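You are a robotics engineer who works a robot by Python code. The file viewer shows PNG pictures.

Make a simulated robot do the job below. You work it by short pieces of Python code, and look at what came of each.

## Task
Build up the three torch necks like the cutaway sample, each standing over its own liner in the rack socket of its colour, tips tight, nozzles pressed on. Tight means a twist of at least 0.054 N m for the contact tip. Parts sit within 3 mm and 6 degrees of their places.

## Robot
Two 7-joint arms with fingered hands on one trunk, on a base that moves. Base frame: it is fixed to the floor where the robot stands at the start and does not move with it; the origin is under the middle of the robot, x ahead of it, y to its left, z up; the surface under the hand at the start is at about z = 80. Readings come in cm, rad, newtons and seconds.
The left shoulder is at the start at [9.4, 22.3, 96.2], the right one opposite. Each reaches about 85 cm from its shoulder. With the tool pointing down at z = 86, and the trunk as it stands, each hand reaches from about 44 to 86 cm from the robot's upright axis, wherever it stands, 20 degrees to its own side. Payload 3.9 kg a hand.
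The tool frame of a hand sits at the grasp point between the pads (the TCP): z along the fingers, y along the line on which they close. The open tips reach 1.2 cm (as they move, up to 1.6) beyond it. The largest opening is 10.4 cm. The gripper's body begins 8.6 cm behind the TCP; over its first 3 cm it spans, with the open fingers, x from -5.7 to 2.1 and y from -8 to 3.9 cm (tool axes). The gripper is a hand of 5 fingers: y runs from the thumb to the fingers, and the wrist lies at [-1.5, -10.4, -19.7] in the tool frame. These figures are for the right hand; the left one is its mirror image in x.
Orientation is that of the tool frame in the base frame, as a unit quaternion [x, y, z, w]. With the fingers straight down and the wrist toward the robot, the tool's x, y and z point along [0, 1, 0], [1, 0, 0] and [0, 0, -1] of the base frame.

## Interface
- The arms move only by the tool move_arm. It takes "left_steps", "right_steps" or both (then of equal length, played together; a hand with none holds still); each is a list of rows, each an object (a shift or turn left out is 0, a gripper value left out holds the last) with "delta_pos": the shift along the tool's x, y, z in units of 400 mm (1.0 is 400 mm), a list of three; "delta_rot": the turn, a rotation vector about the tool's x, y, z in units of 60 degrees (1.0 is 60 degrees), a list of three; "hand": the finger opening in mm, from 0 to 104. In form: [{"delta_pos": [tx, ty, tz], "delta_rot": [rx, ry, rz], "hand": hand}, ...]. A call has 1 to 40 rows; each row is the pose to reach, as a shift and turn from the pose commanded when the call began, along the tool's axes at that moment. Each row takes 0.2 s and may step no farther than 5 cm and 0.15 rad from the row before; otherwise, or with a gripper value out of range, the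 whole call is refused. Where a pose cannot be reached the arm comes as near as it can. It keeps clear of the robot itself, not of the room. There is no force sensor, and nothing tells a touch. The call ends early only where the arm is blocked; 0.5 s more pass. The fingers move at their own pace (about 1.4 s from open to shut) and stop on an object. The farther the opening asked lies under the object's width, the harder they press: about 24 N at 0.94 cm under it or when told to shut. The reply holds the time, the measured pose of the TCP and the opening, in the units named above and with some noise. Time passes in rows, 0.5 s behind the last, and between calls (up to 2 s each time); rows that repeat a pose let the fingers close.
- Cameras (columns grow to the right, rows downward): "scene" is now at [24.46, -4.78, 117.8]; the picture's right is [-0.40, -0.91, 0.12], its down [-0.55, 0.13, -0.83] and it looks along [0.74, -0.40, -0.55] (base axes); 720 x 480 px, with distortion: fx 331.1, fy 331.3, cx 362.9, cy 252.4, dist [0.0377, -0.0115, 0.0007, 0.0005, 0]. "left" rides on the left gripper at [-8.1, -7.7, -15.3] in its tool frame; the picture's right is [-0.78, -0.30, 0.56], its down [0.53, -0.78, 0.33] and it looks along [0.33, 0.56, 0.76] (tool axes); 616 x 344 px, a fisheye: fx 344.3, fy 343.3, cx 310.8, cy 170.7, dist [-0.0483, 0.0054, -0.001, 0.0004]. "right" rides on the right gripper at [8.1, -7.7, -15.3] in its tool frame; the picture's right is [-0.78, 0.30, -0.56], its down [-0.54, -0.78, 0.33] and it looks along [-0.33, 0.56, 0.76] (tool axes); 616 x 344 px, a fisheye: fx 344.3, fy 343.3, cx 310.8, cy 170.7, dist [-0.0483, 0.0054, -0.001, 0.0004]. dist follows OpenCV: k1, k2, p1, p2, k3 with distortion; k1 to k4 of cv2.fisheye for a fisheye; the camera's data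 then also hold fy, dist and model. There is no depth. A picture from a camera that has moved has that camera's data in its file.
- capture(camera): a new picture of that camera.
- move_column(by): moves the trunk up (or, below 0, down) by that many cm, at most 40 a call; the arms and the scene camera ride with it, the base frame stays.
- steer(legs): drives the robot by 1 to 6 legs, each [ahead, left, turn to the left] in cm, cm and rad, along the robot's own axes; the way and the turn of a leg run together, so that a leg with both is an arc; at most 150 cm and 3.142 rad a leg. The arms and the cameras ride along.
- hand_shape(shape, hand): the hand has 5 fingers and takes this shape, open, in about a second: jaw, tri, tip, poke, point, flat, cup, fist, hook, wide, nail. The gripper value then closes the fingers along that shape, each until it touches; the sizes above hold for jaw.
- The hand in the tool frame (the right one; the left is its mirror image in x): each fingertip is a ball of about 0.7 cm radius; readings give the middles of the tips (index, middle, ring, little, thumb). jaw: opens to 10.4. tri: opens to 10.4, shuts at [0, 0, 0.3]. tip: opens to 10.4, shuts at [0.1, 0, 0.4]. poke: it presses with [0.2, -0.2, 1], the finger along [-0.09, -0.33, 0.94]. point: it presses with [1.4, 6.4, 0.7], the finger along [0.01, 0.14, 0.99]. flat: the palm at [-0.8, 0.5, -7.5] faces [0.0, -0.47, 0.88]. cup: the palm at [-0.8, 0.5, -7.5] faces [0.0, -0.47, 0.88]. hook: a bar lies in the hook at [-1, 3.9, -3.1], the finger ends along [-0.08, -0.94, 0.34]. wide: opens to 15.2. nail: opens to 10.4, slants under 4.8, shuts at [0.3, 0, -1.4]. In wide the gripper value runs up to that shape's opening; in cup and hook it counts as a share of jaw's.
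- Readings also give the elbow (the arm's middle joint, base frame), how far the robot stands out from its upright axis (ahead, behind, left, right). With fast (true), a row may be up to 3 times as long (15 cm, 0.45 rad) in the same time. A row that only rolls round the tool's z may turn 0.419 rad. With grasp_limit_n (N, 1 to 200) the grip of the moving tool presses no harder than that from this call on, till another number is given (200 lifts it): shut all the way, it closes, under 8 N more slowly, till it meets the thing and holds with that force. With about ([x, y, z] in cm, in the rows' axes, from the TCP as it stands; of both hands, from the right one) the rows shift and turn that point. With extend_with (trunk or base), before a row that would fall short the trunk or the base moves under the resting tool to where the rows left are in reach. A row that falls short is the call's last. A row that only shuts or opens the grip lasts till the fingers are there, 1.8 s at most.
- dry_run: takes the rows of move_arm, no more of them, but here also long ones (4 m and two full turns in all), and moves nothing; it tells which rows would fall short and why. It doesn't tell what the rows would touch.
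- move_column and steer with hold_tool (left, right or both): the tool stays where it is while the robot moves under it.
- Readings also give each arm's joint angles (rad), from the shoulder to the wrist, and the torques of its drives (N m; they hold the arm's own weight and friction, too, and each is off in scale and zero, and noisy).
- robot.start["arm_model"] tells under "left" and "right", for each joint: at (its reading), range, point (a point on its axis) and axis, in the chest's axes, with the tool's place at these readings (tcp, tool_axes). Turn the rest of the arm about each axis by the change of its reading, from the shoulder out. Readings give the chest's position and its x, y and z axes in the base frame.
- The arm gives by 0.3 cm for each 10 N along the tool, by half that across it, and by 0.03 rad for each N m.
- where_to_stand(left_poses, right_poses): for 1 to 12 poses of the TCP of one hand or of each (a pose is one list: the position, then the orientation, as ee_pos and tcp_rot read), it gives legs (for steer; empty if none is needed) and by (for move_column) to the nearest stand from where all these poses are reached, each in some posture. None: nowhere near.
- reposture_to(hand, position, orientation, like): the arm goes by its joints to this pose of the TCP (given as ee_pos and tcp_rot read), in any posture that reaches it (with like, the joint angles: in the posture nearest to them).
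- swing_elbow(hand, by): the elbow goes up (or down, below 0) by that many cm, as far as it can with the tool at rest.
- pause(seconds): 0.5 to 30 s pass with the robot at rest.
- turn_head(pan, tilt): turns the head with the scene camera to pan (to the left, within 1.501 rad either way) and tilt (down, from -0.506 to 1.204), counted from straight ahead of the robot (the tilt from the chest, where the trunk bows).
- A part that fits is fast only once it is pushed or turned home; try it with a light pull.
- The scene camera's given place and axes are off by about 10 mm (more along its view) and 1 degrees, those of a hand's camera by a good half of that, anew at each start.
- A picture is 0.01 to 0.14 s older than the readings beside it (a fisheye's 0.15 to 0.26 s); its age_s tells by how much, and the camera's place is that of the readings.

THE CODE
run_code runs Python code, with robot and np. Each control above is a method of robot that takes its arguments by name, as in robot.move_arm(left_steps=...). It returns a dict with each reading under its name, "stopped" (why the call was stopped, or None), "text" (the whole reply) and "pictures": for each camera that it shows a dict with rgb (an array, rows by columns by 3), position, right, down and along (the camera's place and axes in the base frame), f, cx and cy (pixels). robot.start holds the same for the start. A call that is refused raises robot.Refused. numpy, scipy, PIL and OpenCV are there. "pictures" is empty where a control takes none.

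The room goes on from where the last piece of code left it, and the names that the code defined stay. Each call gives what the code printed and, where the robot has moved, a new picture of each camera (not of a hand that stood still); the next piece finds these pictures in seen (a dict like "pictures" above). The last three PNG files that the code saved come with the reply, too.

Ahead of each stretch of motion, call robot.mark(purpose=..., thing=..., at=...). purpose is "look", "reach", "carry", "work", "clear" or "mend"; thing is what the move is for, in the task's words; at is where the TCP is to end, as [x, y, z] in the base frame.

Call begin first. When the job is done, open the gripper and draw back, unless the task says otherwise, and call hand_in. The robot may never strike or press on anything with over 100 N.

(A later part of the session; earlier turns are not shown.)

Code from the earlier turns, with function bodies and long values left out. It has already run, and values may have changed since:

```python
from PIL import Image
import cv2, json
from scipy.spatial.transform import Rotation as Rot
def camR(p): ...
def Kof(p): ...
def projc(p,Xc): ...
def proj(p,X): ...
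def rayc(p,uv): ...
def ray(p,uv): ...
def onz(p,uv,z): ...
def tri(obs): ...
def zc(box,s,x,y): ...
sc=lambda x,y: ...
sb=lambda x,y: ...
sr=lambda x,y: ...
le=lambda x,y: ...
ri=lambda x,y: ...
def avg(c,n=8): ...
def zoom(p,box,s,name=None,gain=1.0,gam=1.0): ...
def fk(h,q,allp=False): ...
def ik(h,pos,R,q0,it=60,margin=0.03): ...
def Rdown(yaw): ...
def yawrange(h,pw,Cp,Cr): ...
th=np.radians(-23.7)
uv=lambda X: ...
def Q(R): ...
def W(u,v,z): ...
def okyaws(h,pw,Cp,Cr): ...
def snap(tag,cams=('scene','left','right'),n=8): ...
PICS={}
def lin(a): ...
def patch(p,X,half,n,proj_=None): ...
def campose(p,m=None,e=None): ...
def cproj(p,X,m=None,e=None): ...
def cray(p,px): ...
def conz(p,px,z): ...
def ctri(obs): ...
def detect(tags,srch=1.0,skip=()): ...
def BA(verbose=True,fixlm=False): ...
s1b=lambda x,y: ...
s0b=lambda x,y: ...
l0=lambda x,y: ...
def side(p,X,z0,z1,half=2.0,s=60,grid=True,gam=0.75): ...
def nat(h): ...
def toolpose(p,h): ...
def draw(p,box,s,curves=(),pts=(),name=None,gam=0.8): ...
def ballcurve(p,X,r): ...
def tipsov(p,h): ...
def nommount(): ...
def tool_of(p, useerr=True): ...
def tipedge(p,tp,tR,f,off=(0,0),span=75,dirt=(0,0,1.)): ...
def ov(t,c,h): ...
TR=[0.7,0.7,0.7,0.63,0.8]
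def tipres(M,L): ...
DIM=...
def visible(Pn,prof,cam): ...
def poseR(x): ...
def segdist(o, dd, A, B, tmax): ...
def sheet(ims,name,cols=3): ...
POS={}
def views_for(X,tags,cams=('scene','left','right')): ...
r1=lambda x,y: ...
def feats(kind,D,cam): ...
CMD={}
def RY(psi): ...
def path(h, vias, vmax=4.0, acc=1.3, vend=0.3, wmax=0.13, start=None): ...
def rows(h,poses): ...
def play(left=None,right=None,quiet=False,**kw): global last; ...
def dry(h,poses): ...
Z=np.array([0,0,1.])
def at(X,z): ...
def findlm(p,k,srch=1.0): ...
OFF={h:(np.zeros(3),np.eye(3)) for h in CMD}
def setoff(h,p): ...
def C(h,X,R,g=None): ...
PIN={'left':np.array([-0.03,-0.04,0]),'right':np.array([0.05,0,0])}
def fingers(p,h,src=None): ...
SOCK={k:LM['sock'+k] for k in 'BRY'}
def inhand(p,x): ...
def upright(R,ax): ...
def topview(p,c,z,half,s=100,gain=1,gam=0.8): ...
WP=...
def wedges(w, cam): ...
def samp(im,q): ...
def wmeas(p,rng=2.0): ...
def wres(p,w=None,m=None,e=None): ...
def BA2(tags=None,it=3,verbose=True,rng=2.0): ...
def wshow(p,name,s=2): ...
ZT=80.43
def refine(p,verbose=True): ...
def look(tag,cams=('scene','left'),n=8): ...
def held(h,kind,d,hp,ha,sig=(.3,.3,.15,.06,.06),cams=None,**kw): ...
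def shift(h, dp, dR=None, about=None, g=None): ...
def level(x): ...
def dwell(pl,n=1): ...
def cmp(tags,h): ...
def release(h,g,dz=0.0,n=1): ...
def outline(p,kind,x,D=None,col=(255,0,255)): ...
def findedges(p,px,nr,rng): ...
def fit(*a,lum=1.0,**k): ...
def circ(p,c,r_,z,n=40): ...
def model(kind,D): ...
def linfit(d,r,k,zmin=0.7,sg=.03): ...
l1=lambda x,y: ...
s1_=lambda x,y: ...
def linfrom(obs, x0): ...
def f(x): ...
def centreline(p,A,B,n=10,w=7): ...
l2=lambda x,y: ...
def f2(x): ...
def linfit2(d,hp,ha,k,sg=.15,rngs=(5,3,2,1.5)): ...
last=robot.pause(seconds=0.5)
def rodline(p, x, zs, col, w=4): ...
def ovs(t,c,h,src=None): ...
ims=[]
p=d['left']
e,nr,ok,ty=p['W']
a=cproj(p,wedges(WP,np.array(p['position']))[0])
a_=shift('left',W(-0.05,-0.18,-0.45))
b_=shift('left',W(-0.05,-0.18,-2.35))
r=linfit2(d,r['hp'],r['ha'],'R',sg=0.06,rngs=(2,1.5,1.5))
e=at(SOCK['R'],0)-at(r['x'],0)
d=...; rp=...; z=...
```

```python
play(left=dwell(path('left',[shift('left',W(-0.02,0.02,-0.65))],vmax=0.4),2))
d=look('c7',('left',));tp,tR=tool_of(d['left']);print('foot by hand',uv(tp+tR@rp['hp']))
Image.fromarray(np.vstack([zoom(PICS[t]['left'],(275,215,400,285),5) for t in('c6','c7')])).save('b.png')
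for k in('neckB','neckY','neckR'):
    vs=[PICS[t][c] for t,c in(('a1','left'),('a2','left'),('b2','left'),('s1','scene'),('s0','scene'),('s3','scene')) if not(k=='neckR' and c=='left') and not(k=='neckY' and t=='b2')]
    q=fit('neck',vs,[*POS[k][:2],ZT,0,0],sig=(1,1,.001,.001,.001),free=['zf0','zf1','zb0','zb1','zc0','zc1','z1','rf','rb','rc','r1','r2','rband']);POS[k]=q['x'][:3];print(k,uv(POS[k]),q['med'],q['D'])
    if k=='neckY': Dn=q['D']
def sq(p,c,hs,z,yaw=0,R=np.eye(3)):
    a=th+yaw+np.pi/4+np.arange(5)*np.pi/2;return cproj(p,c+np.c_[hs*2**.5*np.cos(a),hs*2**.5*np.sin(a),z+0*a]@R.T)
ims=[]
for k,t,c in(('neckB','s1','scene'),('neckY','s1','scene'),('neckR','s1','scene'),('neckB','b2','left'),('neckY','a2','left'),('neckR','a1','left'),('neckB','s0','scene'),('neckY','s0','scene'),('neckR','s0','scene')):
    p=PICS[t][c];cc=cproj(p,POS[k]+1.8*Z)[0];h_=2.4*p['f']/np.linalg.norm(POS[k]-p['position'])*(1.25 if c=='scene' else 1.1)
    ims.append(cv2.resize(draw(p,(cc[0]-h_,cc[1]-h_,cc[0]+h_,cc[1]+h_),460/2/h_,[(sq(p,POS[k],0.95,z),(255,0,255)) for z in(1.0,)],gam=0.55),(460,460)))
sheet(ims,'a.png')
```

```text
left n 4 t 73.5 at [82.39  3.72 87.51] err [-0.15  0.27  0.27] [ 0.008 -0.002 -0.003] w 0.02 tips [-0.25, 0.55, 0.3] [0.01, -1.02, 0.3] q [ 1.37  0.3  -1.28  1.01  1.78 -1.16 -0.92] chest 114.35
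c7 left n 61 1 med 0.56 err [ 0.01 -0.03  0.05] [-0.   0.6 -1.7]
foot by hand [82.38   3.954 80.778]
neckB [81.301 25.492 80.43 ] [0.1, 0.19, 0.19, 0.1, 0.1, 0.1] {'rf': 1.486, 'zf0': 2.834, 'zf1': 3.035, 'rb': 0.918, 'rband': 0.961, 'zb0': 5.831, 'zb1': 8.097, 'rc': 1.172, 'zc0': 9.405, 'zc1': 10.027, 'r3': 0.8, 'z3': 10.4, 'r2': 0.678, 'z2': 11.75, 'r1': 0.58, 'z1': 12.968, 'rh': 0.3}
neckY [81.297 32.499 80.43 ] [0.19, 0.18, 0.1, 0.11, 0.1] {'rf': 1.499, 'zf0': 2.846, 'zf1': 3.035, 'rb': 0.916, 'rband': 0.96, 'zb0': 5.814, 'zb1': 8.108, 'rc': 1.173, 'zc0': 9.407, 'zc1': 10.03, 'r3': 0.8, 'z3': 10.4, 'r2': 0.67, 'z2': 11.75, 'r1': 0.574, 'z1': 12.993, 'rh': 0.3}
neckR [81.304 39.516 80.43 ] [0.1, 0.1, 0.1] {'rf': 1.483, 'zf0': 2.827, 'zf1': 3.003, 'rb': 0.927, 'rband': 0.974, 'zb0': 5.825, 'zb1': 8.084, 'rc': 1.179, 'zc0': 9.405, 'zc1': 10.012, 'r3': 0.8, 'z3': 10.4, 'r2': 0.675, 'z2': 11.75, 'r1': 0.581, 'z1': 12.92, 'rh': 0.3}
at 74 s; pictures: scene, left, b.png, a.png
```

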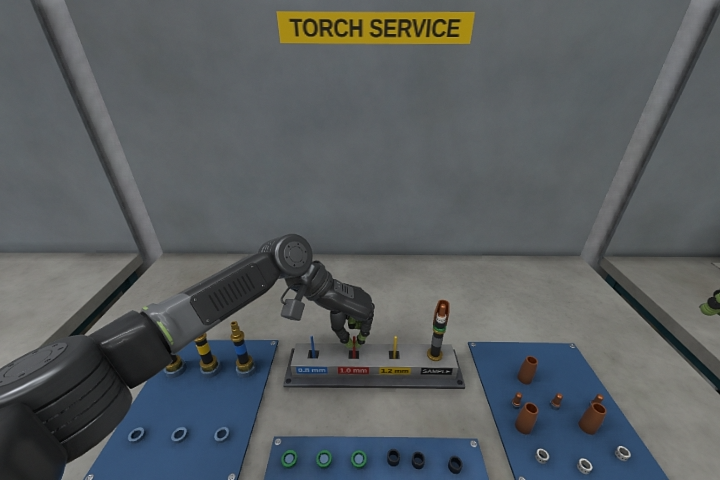

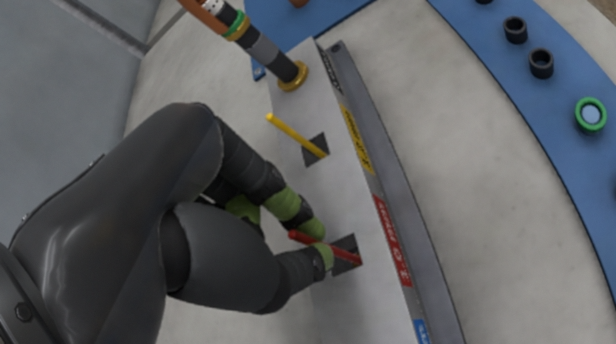

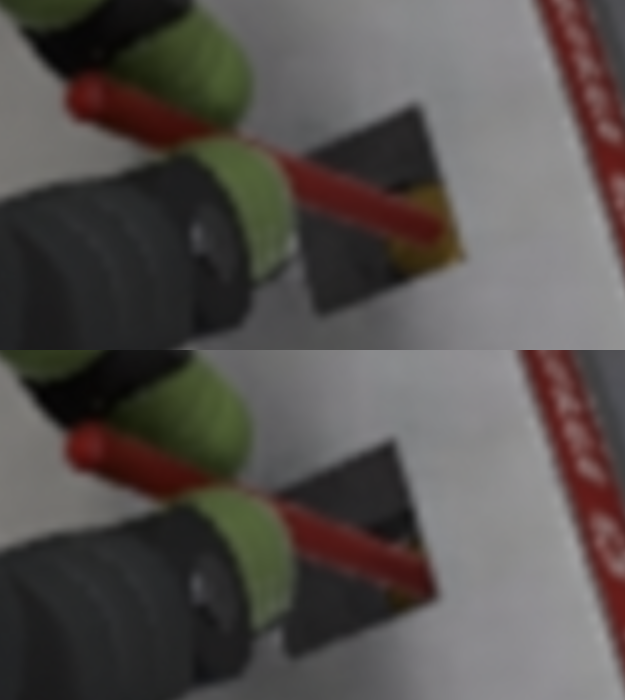

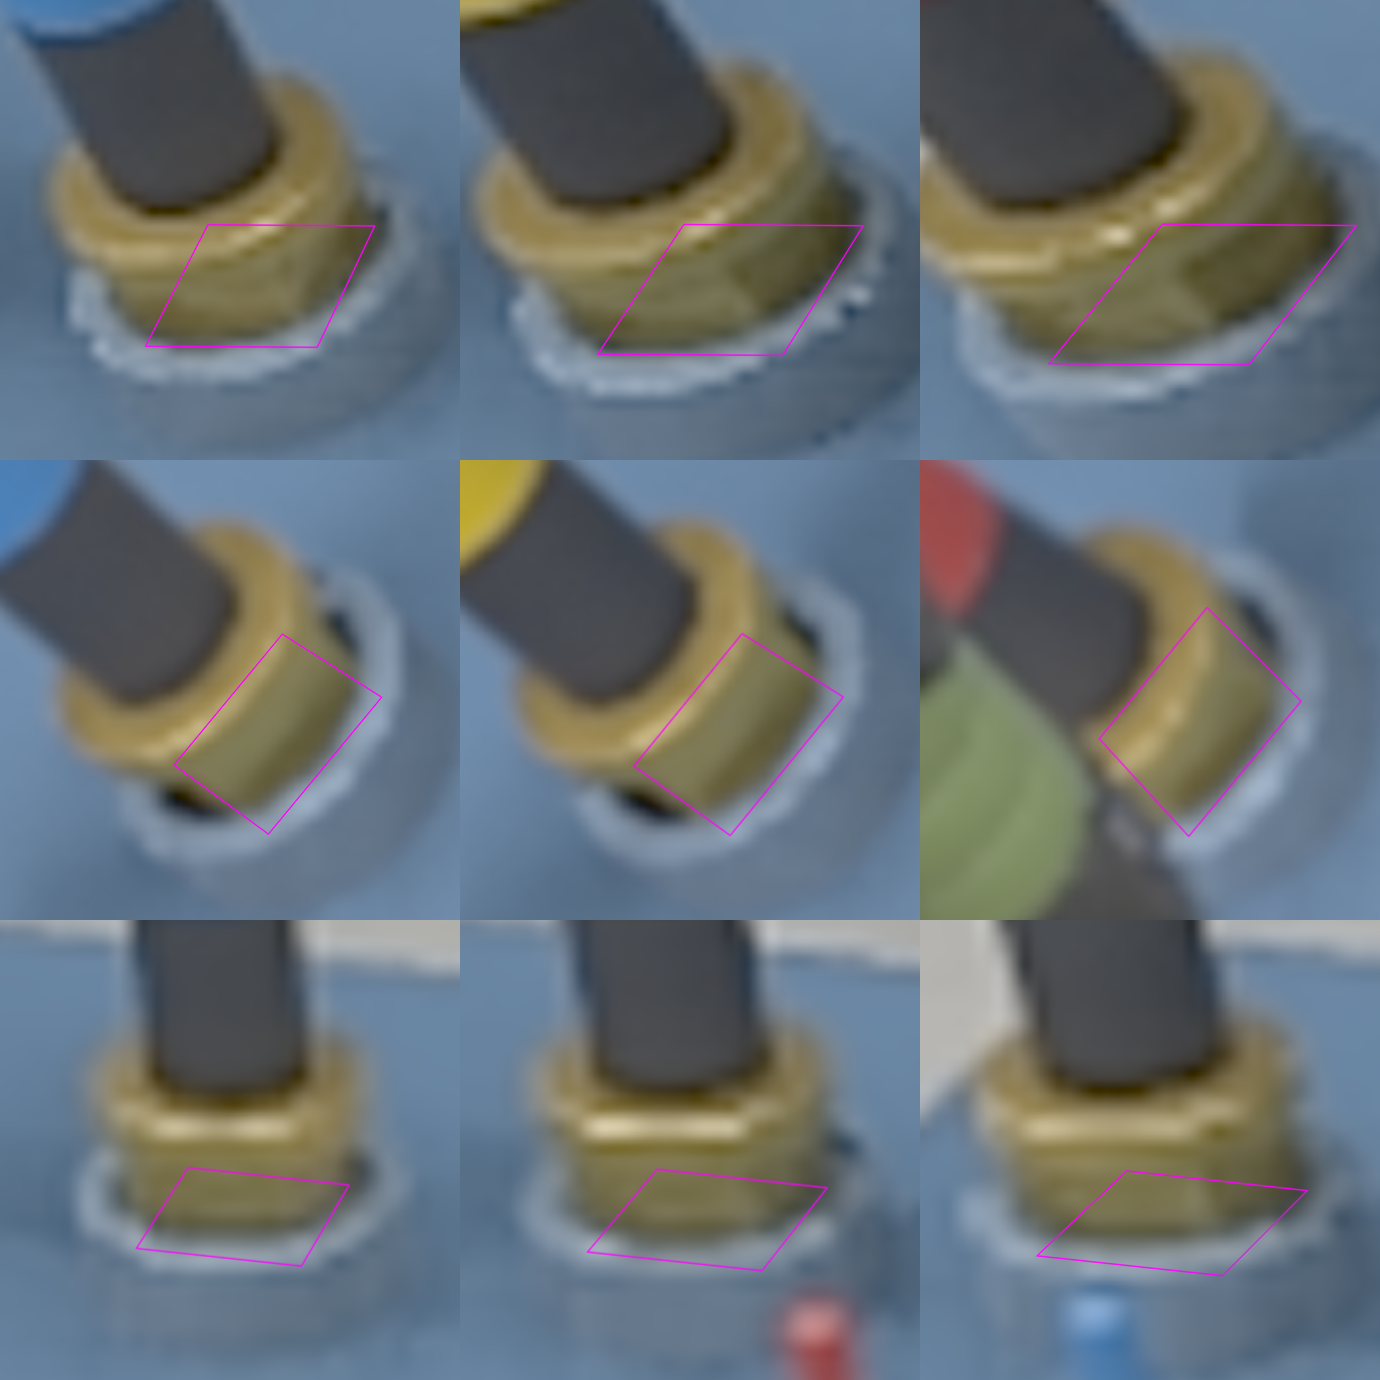

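```python
DIM['neck'].update(rf=1.49,zf0=2.83,zf1=3.03,rb=0.917,rband=0.96,zb0=5.82,zb1=8.1,rc=1.173,zc0=9.405,zc1=10.03,r2=0.675,r1=0.577,z1=12.98)
robot.mark(purpose='clear',thing='red liner',at=at(SOCK['R'],95).tolist())
play(left=release('left',20))
OFF['left']=(W(-0.17,0.24,0.24),Rot.from_rotvec([0.004,0,0]).as_matrix());RL=RY(-90+np.degrees(WP['yaw']));ZG=ZT+11.2+0.38
robot.mark(purpose='reach',thing='blue neck',at=at(POS['neckB'],ZG).tolist())
tg=at(POS['neckB'],ZG)-RL@PIN['left'];p0,R0=CMD['left']
pl=path('left',[(p0+4.5*Z,R0,24),(W(81.5,14,98),RL,28),C('left',tg+4*Z,RL,28),C('left',tg,RL,28)],vmax=3.5)
dry('left',pl+[(at(POS['neckR'],ZG),RL,None),(at(POS['neckR'],ZG+6),RL,None),(at(SOCK['Y'],102),RL,None),(at(SOCK['Y'],93),RL,None)])
play(left=dwell(pl,5))
d=look('d1');tp,tR=tool_of(d['left']);cmp(['d1'],'left');oc=fingers(d['left'],'left')
r=fit('neck',[d['left'],d['scene']],[*POS['neckB'],0,0],sig=(1,1,.001,.001,.001),occ=[oc,oc]);print(uv(r['x'][:3]),r['med'],'in hand',tR.T@(at(r['x'],ZG-0.38)-tp));ims=r['ims'][:2]
q=fit('liner',[d['scene']],[*SOCK['R'][:2],80.7,0,0],sig=(.05,.05,.3,.02,.02),zmin=4);print(uv(q['x'][:3]),q['x'][3:]);sheet(ims+q['ims'],'a.png',3)
```

```text
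left n 1 t 75.4 at [82.38  3.72 87.51] err [-0.16  0.27  0.27] [ 0.008 -0.002 -0.003] w 2.01 tips [-0.04, 1.78, 0.42] [-0.01, -1.75, 0.29] q [ 1.37  0.3  -1.28  1.01  1.78 -1.16 -0.92] chest 114.35
every row is in reach
left fingertips at the last pose, as now bent (base frame): [[72.9, -38.0, 92.8], [74.6, -36.4, 97.9], [76.3, -36.9, 98.7], [77.4, -37.2, 99.5], [74.4, -34.8, 92.9]]
left n 19 t 79.4 at [81.4  25.51 91.98] err [-0.12  0.26  0.21] [0.006 0.002 0.002] w 2.75 tips [-0.02, 2.19, 0.4] [-0.01, -2.2, 0.29] q [ 1.41  0.66 -1.18  1.02  1.9  -1.48 -1.26] chest 114.43
d1 scene n 134 4 med 0.28 err [-0.   -0.01 -0.01] [ 0.   0.2 -0.5]
d1 left n 81 3 med 0.40 err [-0.09  0.07  0.06] [ 1.2  0.9 -1.3]
d1 fit [81.26 25.5  92.06] cam [ 0.12 -0.07 -0.04] [-1. -1.  1.] ee [ 0.14  0.01 -0.08] [ 0. -0.  1.] fk [-0.08  0.12 -0.07] [-3. -3.  0.]
[81.292 25.509 80.43 ] [0.3, 0.11] in hand [ 0.032 -0.006  0.431]
[82.316  3.997 80.61 ] [ 0.004 -0.005]
at 79 s; pictures: scene, left, a.png
```

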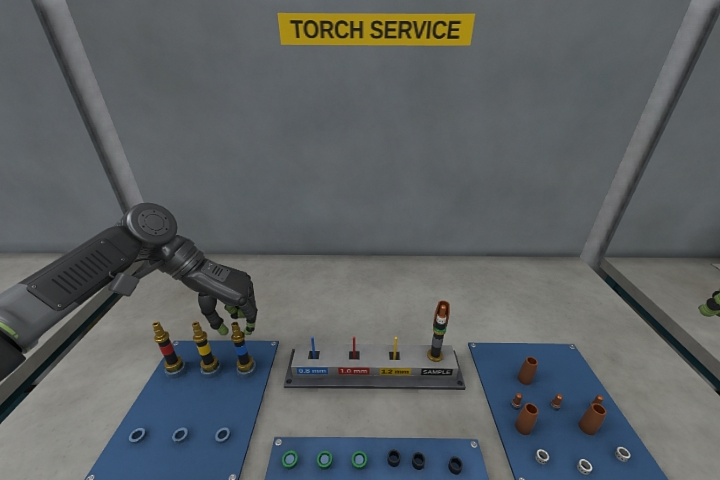

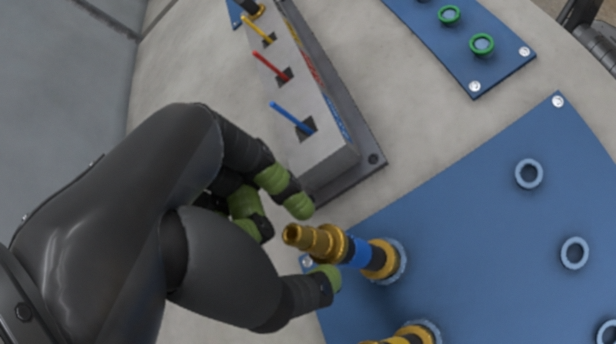

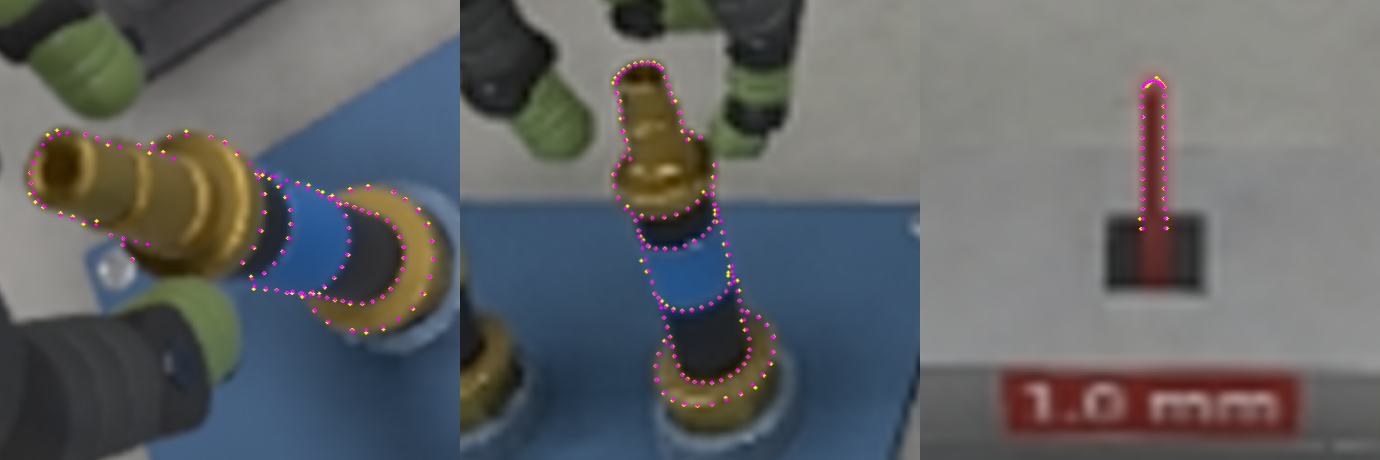

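```python
p_,R_=CMD['left'];play(left=[(p_,R_,0)],grasp_limit_n=12)
robot.mark(purpose='carry',thing='blue neck over its liner into the blue socket',at=at(SOCK['B'],93.2).tolist())
play(left=dwell(path('left',[(p_+3.5*Z,R_,None)],vmax=1.5),2))
d=look('d2')
r=held('left','neck',d,np.array([0,0,11.62]),np.array([0,0,-1.]),sig=(.4,.4,.2,.05,.05),rngs=(6,4,3,2,1.5));sheet(r['ims'],'a.png',2)
c=cproj(d['scene'],r['x'][:3]+1.5*Z)[0];a=zoom(d['scene'],(c[0]-15,c[1]-15,c[0]+15,c[1]+15),20,gam=0.6)
c=cproj(d['left'],r['x'][:3]+1.5*Z)[0];b=zoom(d['left'],(c[0]-30,c[1]-30,c[0]+30,c[1]+30),10,gam=0.6);Image.fromarray(np.hstack([cv2.resize(a,(600,600)),cv2.resize(b,(600,600))])).save('b.png')
```

```text
left n 1 t 80.7 at [81.41 25.52 91.94] err [-0.11  0.27  0.17] [0.006 0.002 0.002] w 1.01 tips [-0.01, 1.25, 0.4] [-0.06, -1.11, 0.31] q [ 1.41  0.66 -1.18  1.02  1.9  -1.48 -1.26] chest 114.43
left n 6 t 82.4 at [81.36 25.49 95.43] err [-0.17  0.24  0.16] [0.006 0.002 0.   ] w 0.03 tips [-0.11, 0.66, 0.4] [-0.07, -0.55, 0.38] q [ 1.46  0.66 -1.16  1.03  1.9  -1.53 -1.22] chest 114.43
d2 scene n 135 4 med 0.28 err [-0.02 -0.01 -0.01] [ 0.   0.2 -0.6]
d2 left n 89 3 med 0.38 err [ 0.01 -0.03  0.03] [1.9 0.3 0.4]
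neck at [81.162 25.319 84.113] lean [0.015 0.046] in hand [-0.082  0.205 11.365] [ 0.014 -0.046 -0.999] n [71, 41] [0.57, 0.46] sd [0.017 0.02  0.02  0.003 0.002]
at 82 s; pictures: scene, left, a.png, b.png
```

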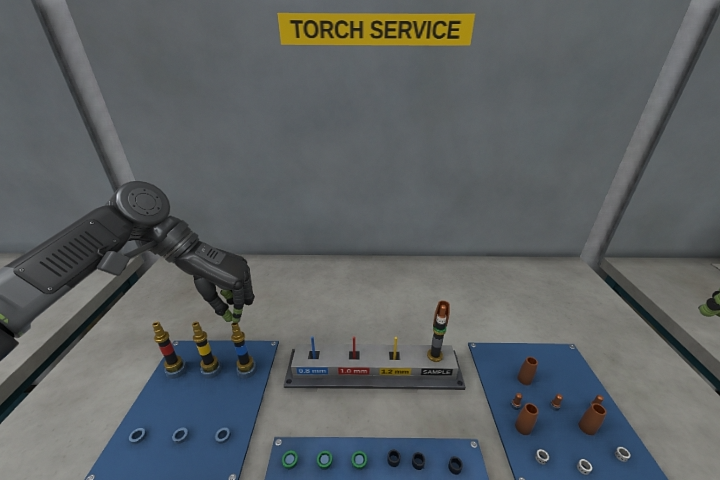

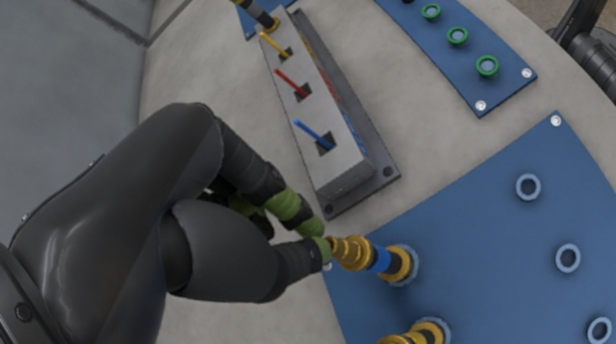

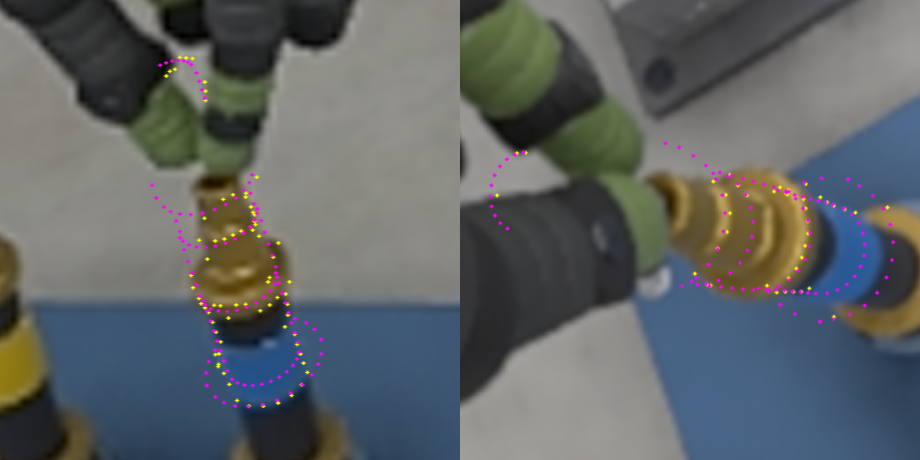

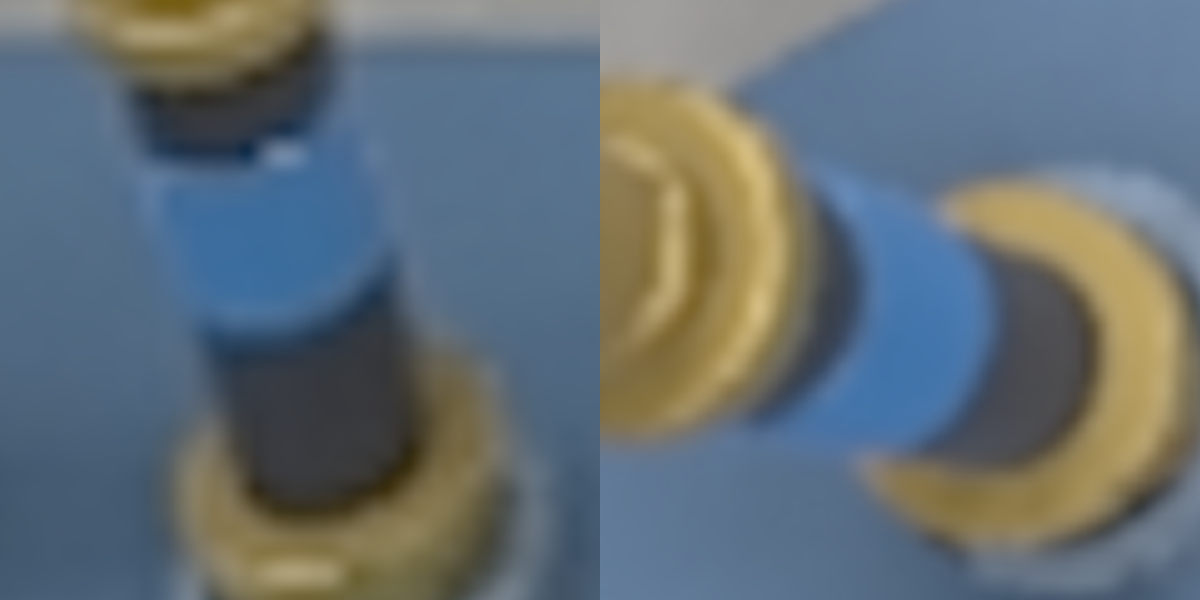

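```python
oc=fingers(d['left'],'left')
r=fit('neck',[d['left'],d['scene']],[*POS['neckB'],0,0],sig=(1,1,.2,.05,.05),occ=[oc,oc]);print(uv(r['x'][:3]),r['x'][3:],r['med']);ims=r['ims']
for t,c in(('d1','left'),('d2','left'),('d1','scene'),('d2','scene')):
    p=PICS[t][c];cc=cproj(p,POS['neckB']+1.8*Z)[0];h_=2.4*p['f']/np.linalg.norm(POS['neckB']-p['position'])*(1.25 if c=='scene' else 1.1)
    ims.append(cv2.resize(draw(p,(cc[0]-h_,cc[1]-h_,cc[0]+h_,cc[1]+h_),460/2/h_,gam=0.55),(460,460)))
sheet(ims,'a.png')
for t in('d1','d2'): print(PICS[t]['left']['rd']['left_joint torques'],PICS[t]['left']['rd']['left_fingertips'])
print(last['text'])
```

```text
[81.267 25.54  80.425] [0.005 0.003] [0.29, 0.11]
[16.6, 2.19, 5.73, 0.98, 0.51, 0.35, -0.04] [[-0.02, 2.19, 0.4], [0.84, -0.41, -4.72], [2.44, -0.68, -5.56], [3.59, -0.88, -6.23], [-0.01, -2.2, 0.29]]
[16.33, 2.3, 5.77, 0.94, 0.53, 0.34, -0.07] [[-0.11, 0.66, 0.4], [0.89, -0.41, -4.6], [2.51, -0.71, -5.6], [3.57, -0.84, -6.15], [-0.07, -0.55, 0.38]]
time_s: 82.4
left_ee_pos: [84.74, -9.36, 95.43]
left_tcp_rot: [0.979, -0.205, 0.0, -0.001]
left_width: 0.03
left_shape: tip
left_fingertips: [[-0.11, 0.66, 0.4], [0.89, -0.41, -4.6], [2.51, -0.71, -5.6], [3.57, -0.84, -6.15], [-0.07, -0.55, 0.38]]
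left_joint angles: [1.459, 0.66, -1.164, 1.026, 1.904, -1.532, -1.218]
left_joint torques: [16.33, 2.3, 5.77, 0.94, 0.53, 0.34, -0.07]
left_elbow: [66.37, 18.27, 110.48]
right_ee_pos: [41.14, -60.75, 110.12]
right_tcp_rot: [0.836, 0.549, 0.001, -0.001]
right_width: 10.38
right_shape: jaw
right_fingertips: [[0.61, 5.82, 0.27], [-1.1, 5.92, 0.38], [-2.81, 5.94, 0.04], [-4.32, 5.6, -1.91], [-0.01, -5.91, 0.17]]
right_joint angles: [0.534, 1.403, 0.218, 2.084, 1.447, -1.686, 0.473]
right_joint torques: [6.16, 11.17, 5.66, 0.49, -0.49, 0.75, 0.0]
right_elbow: [7.65, -60.7, 110.88]
left joints allow a turn about the tool's z of: [0.698, -4.014]
trunk travel left (down, up): [-26.0, 13.1]
robot x, y, heading: [22.84, -7.65, -0.409]
stands out: [63.4, 38.8, 48.1, 61.8]
chest position: [22.06, -7.5, 114.43]
chest axes: [[0.916, -0.396, -0.0641], [0.3969, 0.9179, 0.0008], [0.0585, -0.0262, 0.9979]]
head pan, tilt: [0.002, 0.499]
at 82 s; pictures: a.png
```

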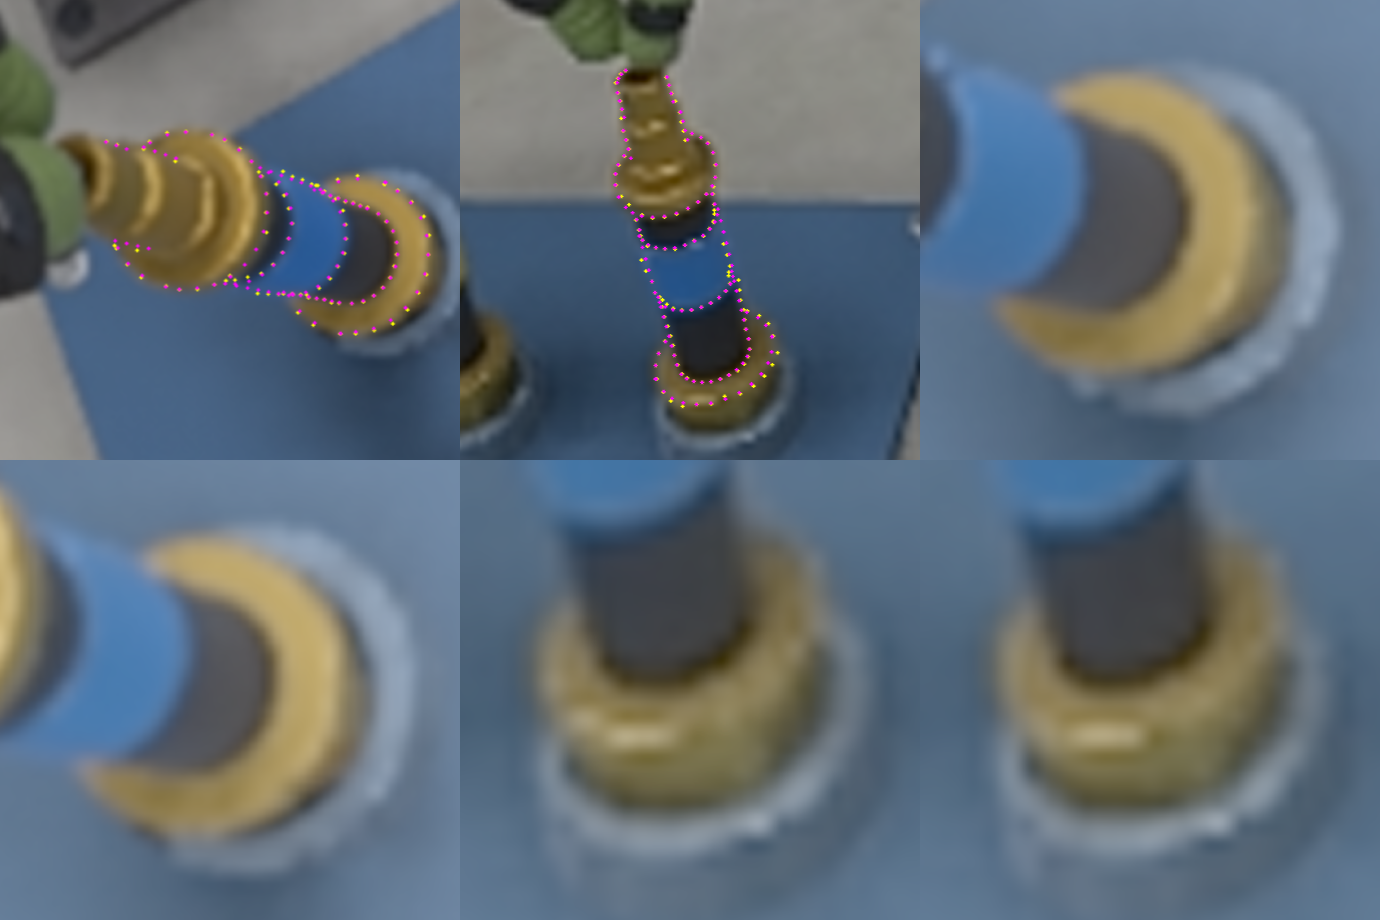

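```python
def toolview(p,src,x0=0,s=45,yr=(-9,8),zr=(-11,3)):
    tp,tR=tool_of(src);ys=np.arange(yr[0]*s,yr[1]*s+1)/s;zs=np.arange(zr[0]*s,zr[1]*s+1)/s;yy,zz=np.meshgrid(ys,zs)
    G=tp+np.c_[x0+0*yy.ravel(),yy.ravel(),zz.ravel()]@tR.T;px=cproj(p,G).astype(np.float32)
    im=cv2.remap(p['rgb'].astype(np.float32),px[:,0].reshape(yy.shape),px[:,1].reshape(yy.shape),cv2.INTER_CUBIC);im=(np.clip(im/255,0,1)**0.6*255).astype(np.uint8).copy()
    for y in range(yr[0],yr[1]+1):
        for z in range(zr[0],zr[1]+1): cv2.circle(im,((y-yr[0])*s,(z-zr[0])*s),2 if (y==0 or z==0) else 1,(255,0,255) if (y==0 or z==0) else (0,255,255),-1)
    return im
Image.fromarray(np.hstack([toolview(PICS[t]['scene'],PICS[t]['left']) for t in('c3','d1')])).save('a.png')
a=PICS['d1']['scene'];b=PICS['d2']['scene'];c=cproj(a,POS['neckB']+1.8*Z)[0];bb=(c[0]-16,c[1]-16,c[0]+16,c[1]+16)
Image.fromarray(np.hstack([zoom(PICS[t]['scene'],bb,11,gain=2.0,gam=1) for t in('c4','d1','d2')]+[zoom(128+5*(b['rgb']-a['rgb']),bb,11)])).save('b.png')
```

```text
at 82 s; pictures: a.png, b.png
```

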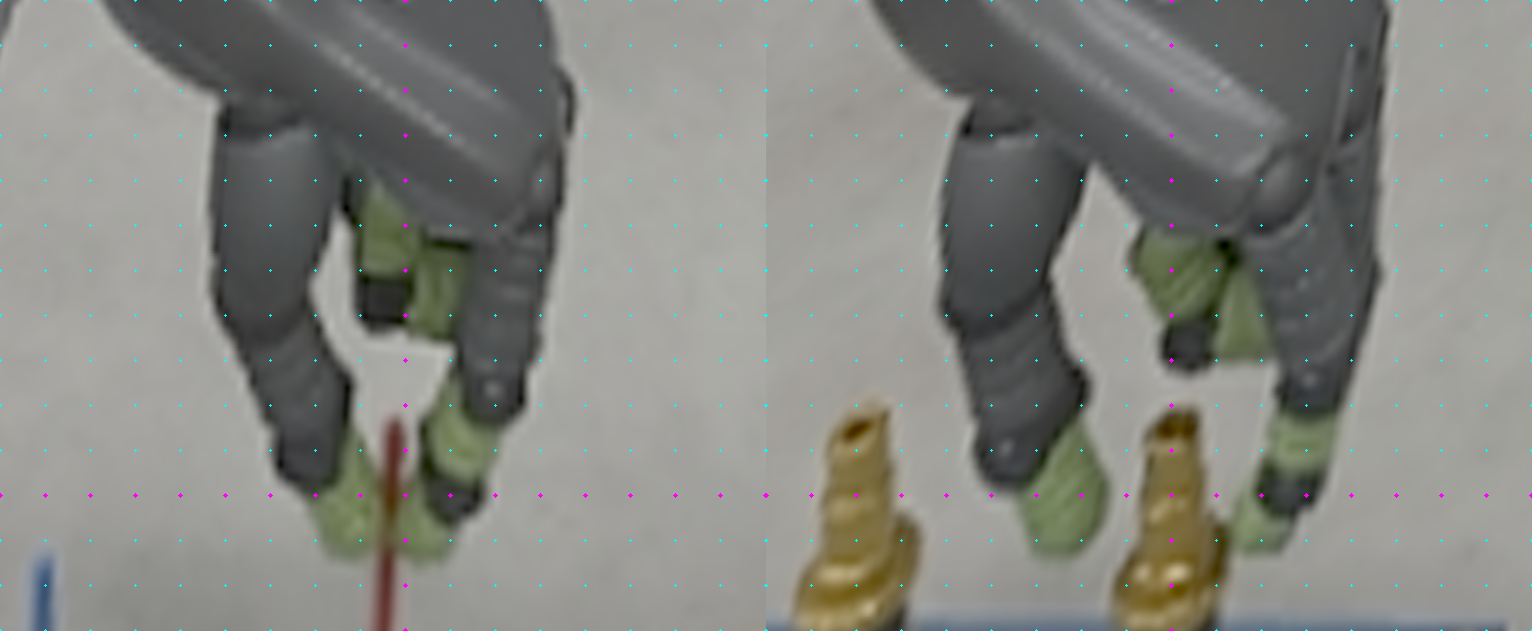

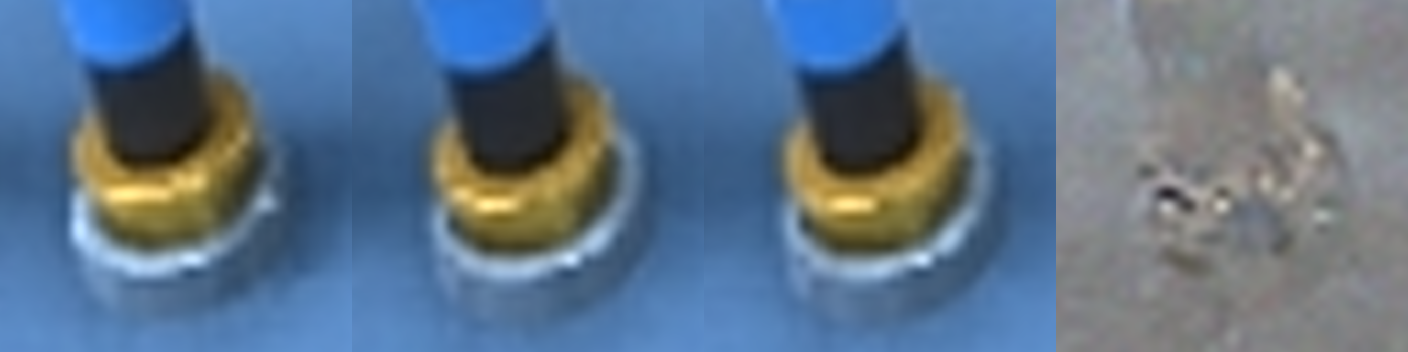

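```python
robot.mark(purpose='mend',thing='blue neck, gripped anew under its collar',at=at(POS['neckB'],89.6).tolist())
last=robot.hand_shape(shape='tri',hand='left');print(last['left_fingertips'],last['left_ee_pos'],last['stopped'])
p_,R_=CMD['left'];play(left=[(p_,R_,34)]);print(last['left_fingertips'])
d=look('d3')
Image.fromarray(toolview(d['scene'],d['left'])).save('a.png')
draw(d['left'],(200,120,450,320),4,[(ballcurve(d['left'],tool_of(d['left'])[0]+tool_of(d['left'])[1]@np.array(f),TR[i]),(255,0,255)) for i,f in enumerate(last['left_fingertips'])],name='b.png');
```

```text
[[-0.77, 5.45, 0.36], [0.89, 5.2, 0.56], [2.35, -0.73, -5.57], [3.57, -0.84, -6.15], [0.06, -5.66, 0.24]] [84.75, -9.35, 95.44] None
left n 1 t 85.5 at [81.36 25.49 95.44] err [-0.16  0.24  0.17] [0.006 0.002 0.002] w 3.45 tips [-0.95, 2.42, 0.36] [0.02, -2.6, 0.38] q [ 1.46  0.66 -1.16  1.03  1.9  -1.53 -1.22] chest 114.43
[[-0.95, 2.42, 0.36], [0.9, 2.46, 0.42], [2.47, -0.7, -5.54], [3.57, -0.84, -6.15], [0.02, -2.6, 0.38]]
d3 scene n 136 4 med 0.26 err [-0.02 -0.02 -0.01] [ 0.1  0.2 -0.5]
d3 left n 88 4 med 0.36 err [ 0.01 -0.01  0.02] [2.  0.8 0.5]
at 85 s; pictures: scene, left, a.png, b.png
```

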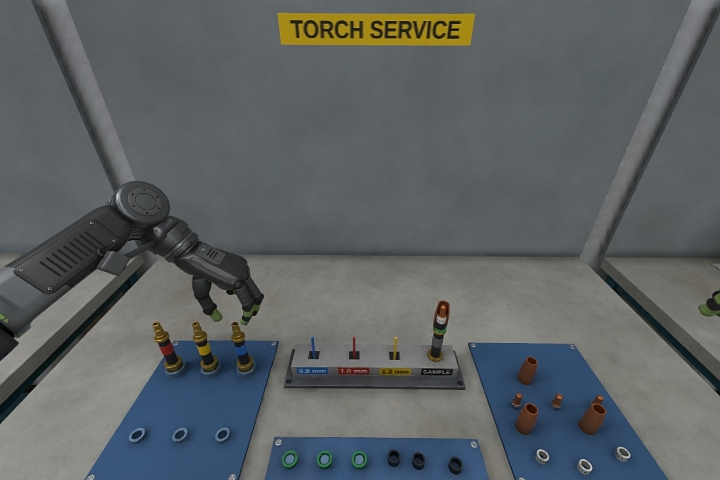

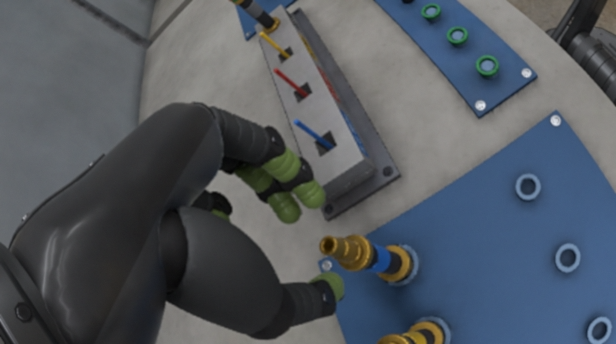

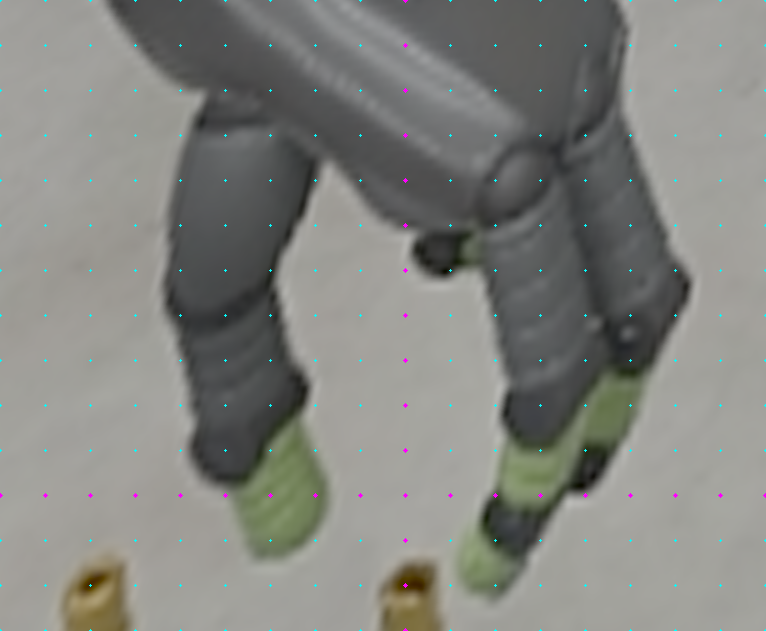

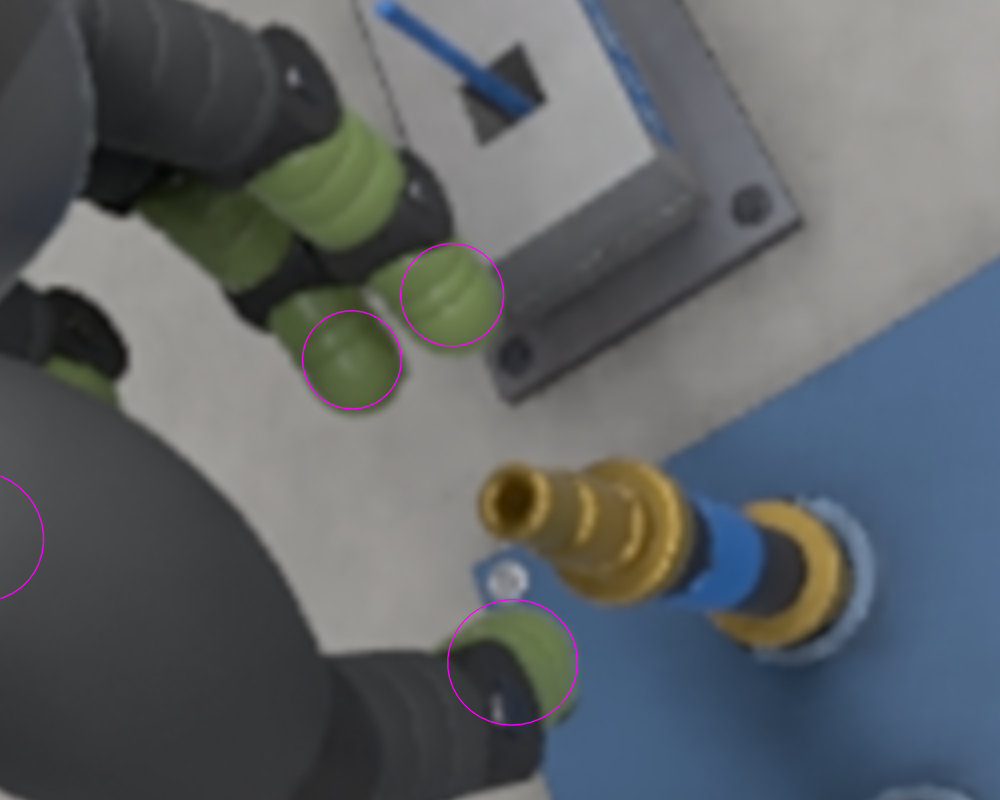

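```python
POS['neckB']=W(81.28,25.53,ZT);ZG=ZT+8.5+0.38;PIN3=np.array([0.0,0.15,0])
OFF['left']=(W(-0.22,0.24,0.26),Rot.from_rotvec([0.004,0,0]).as_matrix())
tg=at(POS['neckB'],ZG)-RL@PIN3
play(left=dwell(path('left',[C('left',tg+4*Z,RL),C('left',tg,RL)],vmax=1.8),2))
p_,R_=CMD['left'];play(left=[(p_,R_,0),(p_,R_,None)],grasp_limit_n=15);print(last['left_fingertips'])
d=look('d4');hp,ha=inhand(d['left'],np.r_[POS['neckB'],0,0]);print(hp)
def fingers(p,h,src=None):
    tp,tR=tool_of(src or p);f=np.array(p['rd'][h+'_fingertips']);out=[]
    for i in((0,1) if p['rd'][h+'_shape']=='tri' else (0,)):
        I=tp+tR@f[i];out.append((I,I+tR@np.array([0,1.5,-2.4]),0.88))
    T=tp+tR@f[4];return out+[(T,T+tR@np.array([0,-1.6,-2.0]),1.1),(T+tR@np.array([0,-1.6,-2.0]),T+tR@np.array([0,-2.2,-6.0]),1.4)]
r=held('left','neck',d,hp,ha,sig=(.2,.2,.05,.03,.03),rngs=(3,2,1.5));sheet(r['ims'],'a.png',2)
```

```text
left n 7 t 87.2 at [81.19 25.74 89.21] err [-0.31  0.3   0.16] [ 0.006  0.002 -0.002] w 3.42 tips [-0.95, 2.42, 0.36] [0.04, -2.53, 0.25] q [ 1.36  0.66 -1.19  1.01  1.9  -1.44 -1.3 ] chest 114.49
left n 2 t 89.1 at [81.16 25.7  89.22] err [-0.34  0.26  0.17] [ 0.004  0.002 -0.002] w 1.24 tips [-0.92, 1.14, 0.42] [-0.01, -1.29, 0.15] q [ 1.36  0.66 -1.19  1.01  1.9  -1.44 -1.3 ] chest 114.49
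[[-0.92, 1.14, 0.42], [0.98, 1.41, 0.41], [2.54, -0.67, -6.08], [3.61, -0.78, -6.57], [-0.01, -1.29, 0.15]]
d4 scene n 131 5 med 0.28 err [-0.   -0.03 -0.  ] [ 0.1  0.3 -0.1]
d4 left n 74 3 med 0.40 err [-0.05 -0.06  0.05] [0.6 0.5 0.1]
[0.125 0.112 8.767]
neck at [81.247 25.527 80.435] lean [ 0.006 -0.   ] in hand [0.092 0.114 8.762] [ 0.005  0.    -1.   ] n [103, 85] [0.19, 0.3] sd [0.007 0.008 0.01  0.001 0.001]
at 89 s; pictures: scene, left, a.png
```

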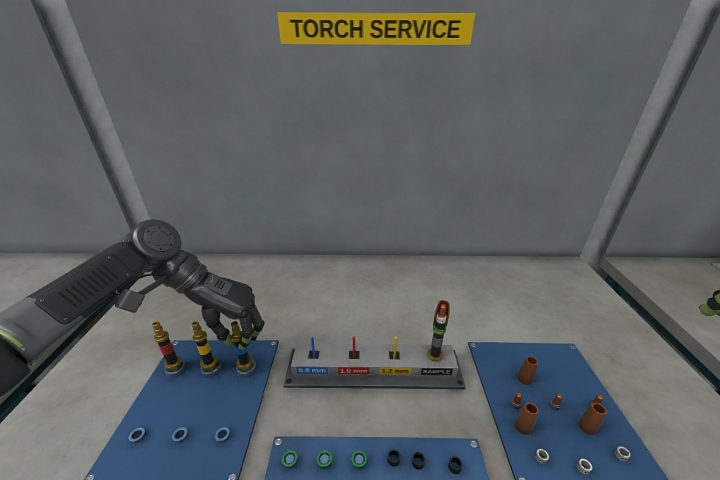

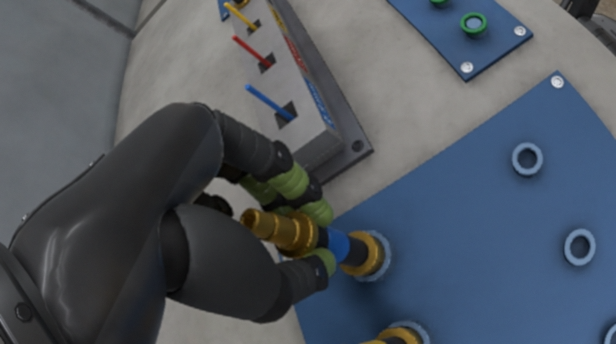

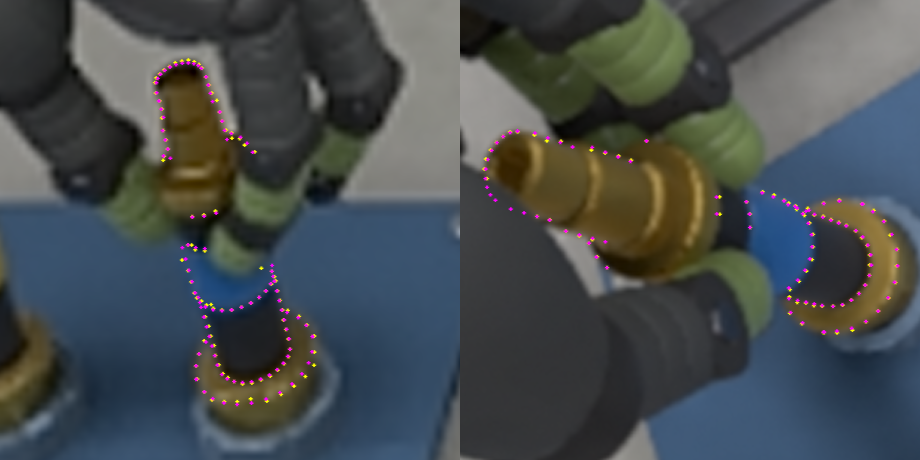

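```python
hp,ha=r['hp'],r['ha']
robot.mark(purpose='carry',thing='blue neck over its liner into the blue socket',at=at(SOCK['B'],90.5).tolist())
p_,R_=CMD['left'];play(left=dwell(path('left',[(p_+0.9*Z,R_,None)],vmax=0.4),1));print(last['left_fingertips'],last['left_joint torques'])
d=look('d5');r=held('left','neck',d,hp,ha,sig=(.3,.3,.3,.04,.04),rngs=(5,3,2,1.5));sheet(r['ims'],'a.png',2)
```

```text
left n 4 t 90.3 at [81.2  25.82 89.45] err [-0.3   0.38 -0.5 ] [ 0.011  0.007 -0.002] w 1.09 tips [-0.92, 1.14, 0.42] [-0.14, -1.17, 0.19] q [ 1.37  0.66 -1.19  1.01  1.9  -1.45 -1.29] chest 114.48
[[-0.92, 1.14, 0.42], [0.9, 1.56, 0.46], [2.54, -0.42, -6.51], [3.76, -0.64, -7.13], [-0.14, -1.17, 0.19]] [22.16, 4.66, 10.01, 1.48, 0.98, 0.73, -0.06]
d5 scene n 131 5 med 0.28 err [-0.01 -0.01 -0.01] [-0.1  0.3 -0.2]
d5 left n 74 3 med 0.38 err [-0.05  0.02  0.1 ] [ 0.3  0.1 -1.6]
neck at [81.273 25.535 80.468] lean [0.008 0.002] in hand [0.183 0.254 8.994] [-0.    -0.006 -1.   ] n [97, 83] [0.11, 0.21] sd [0.007 0.008 0.01  0.001 0.001]
at 90 s; pictures: scene, a.png
```

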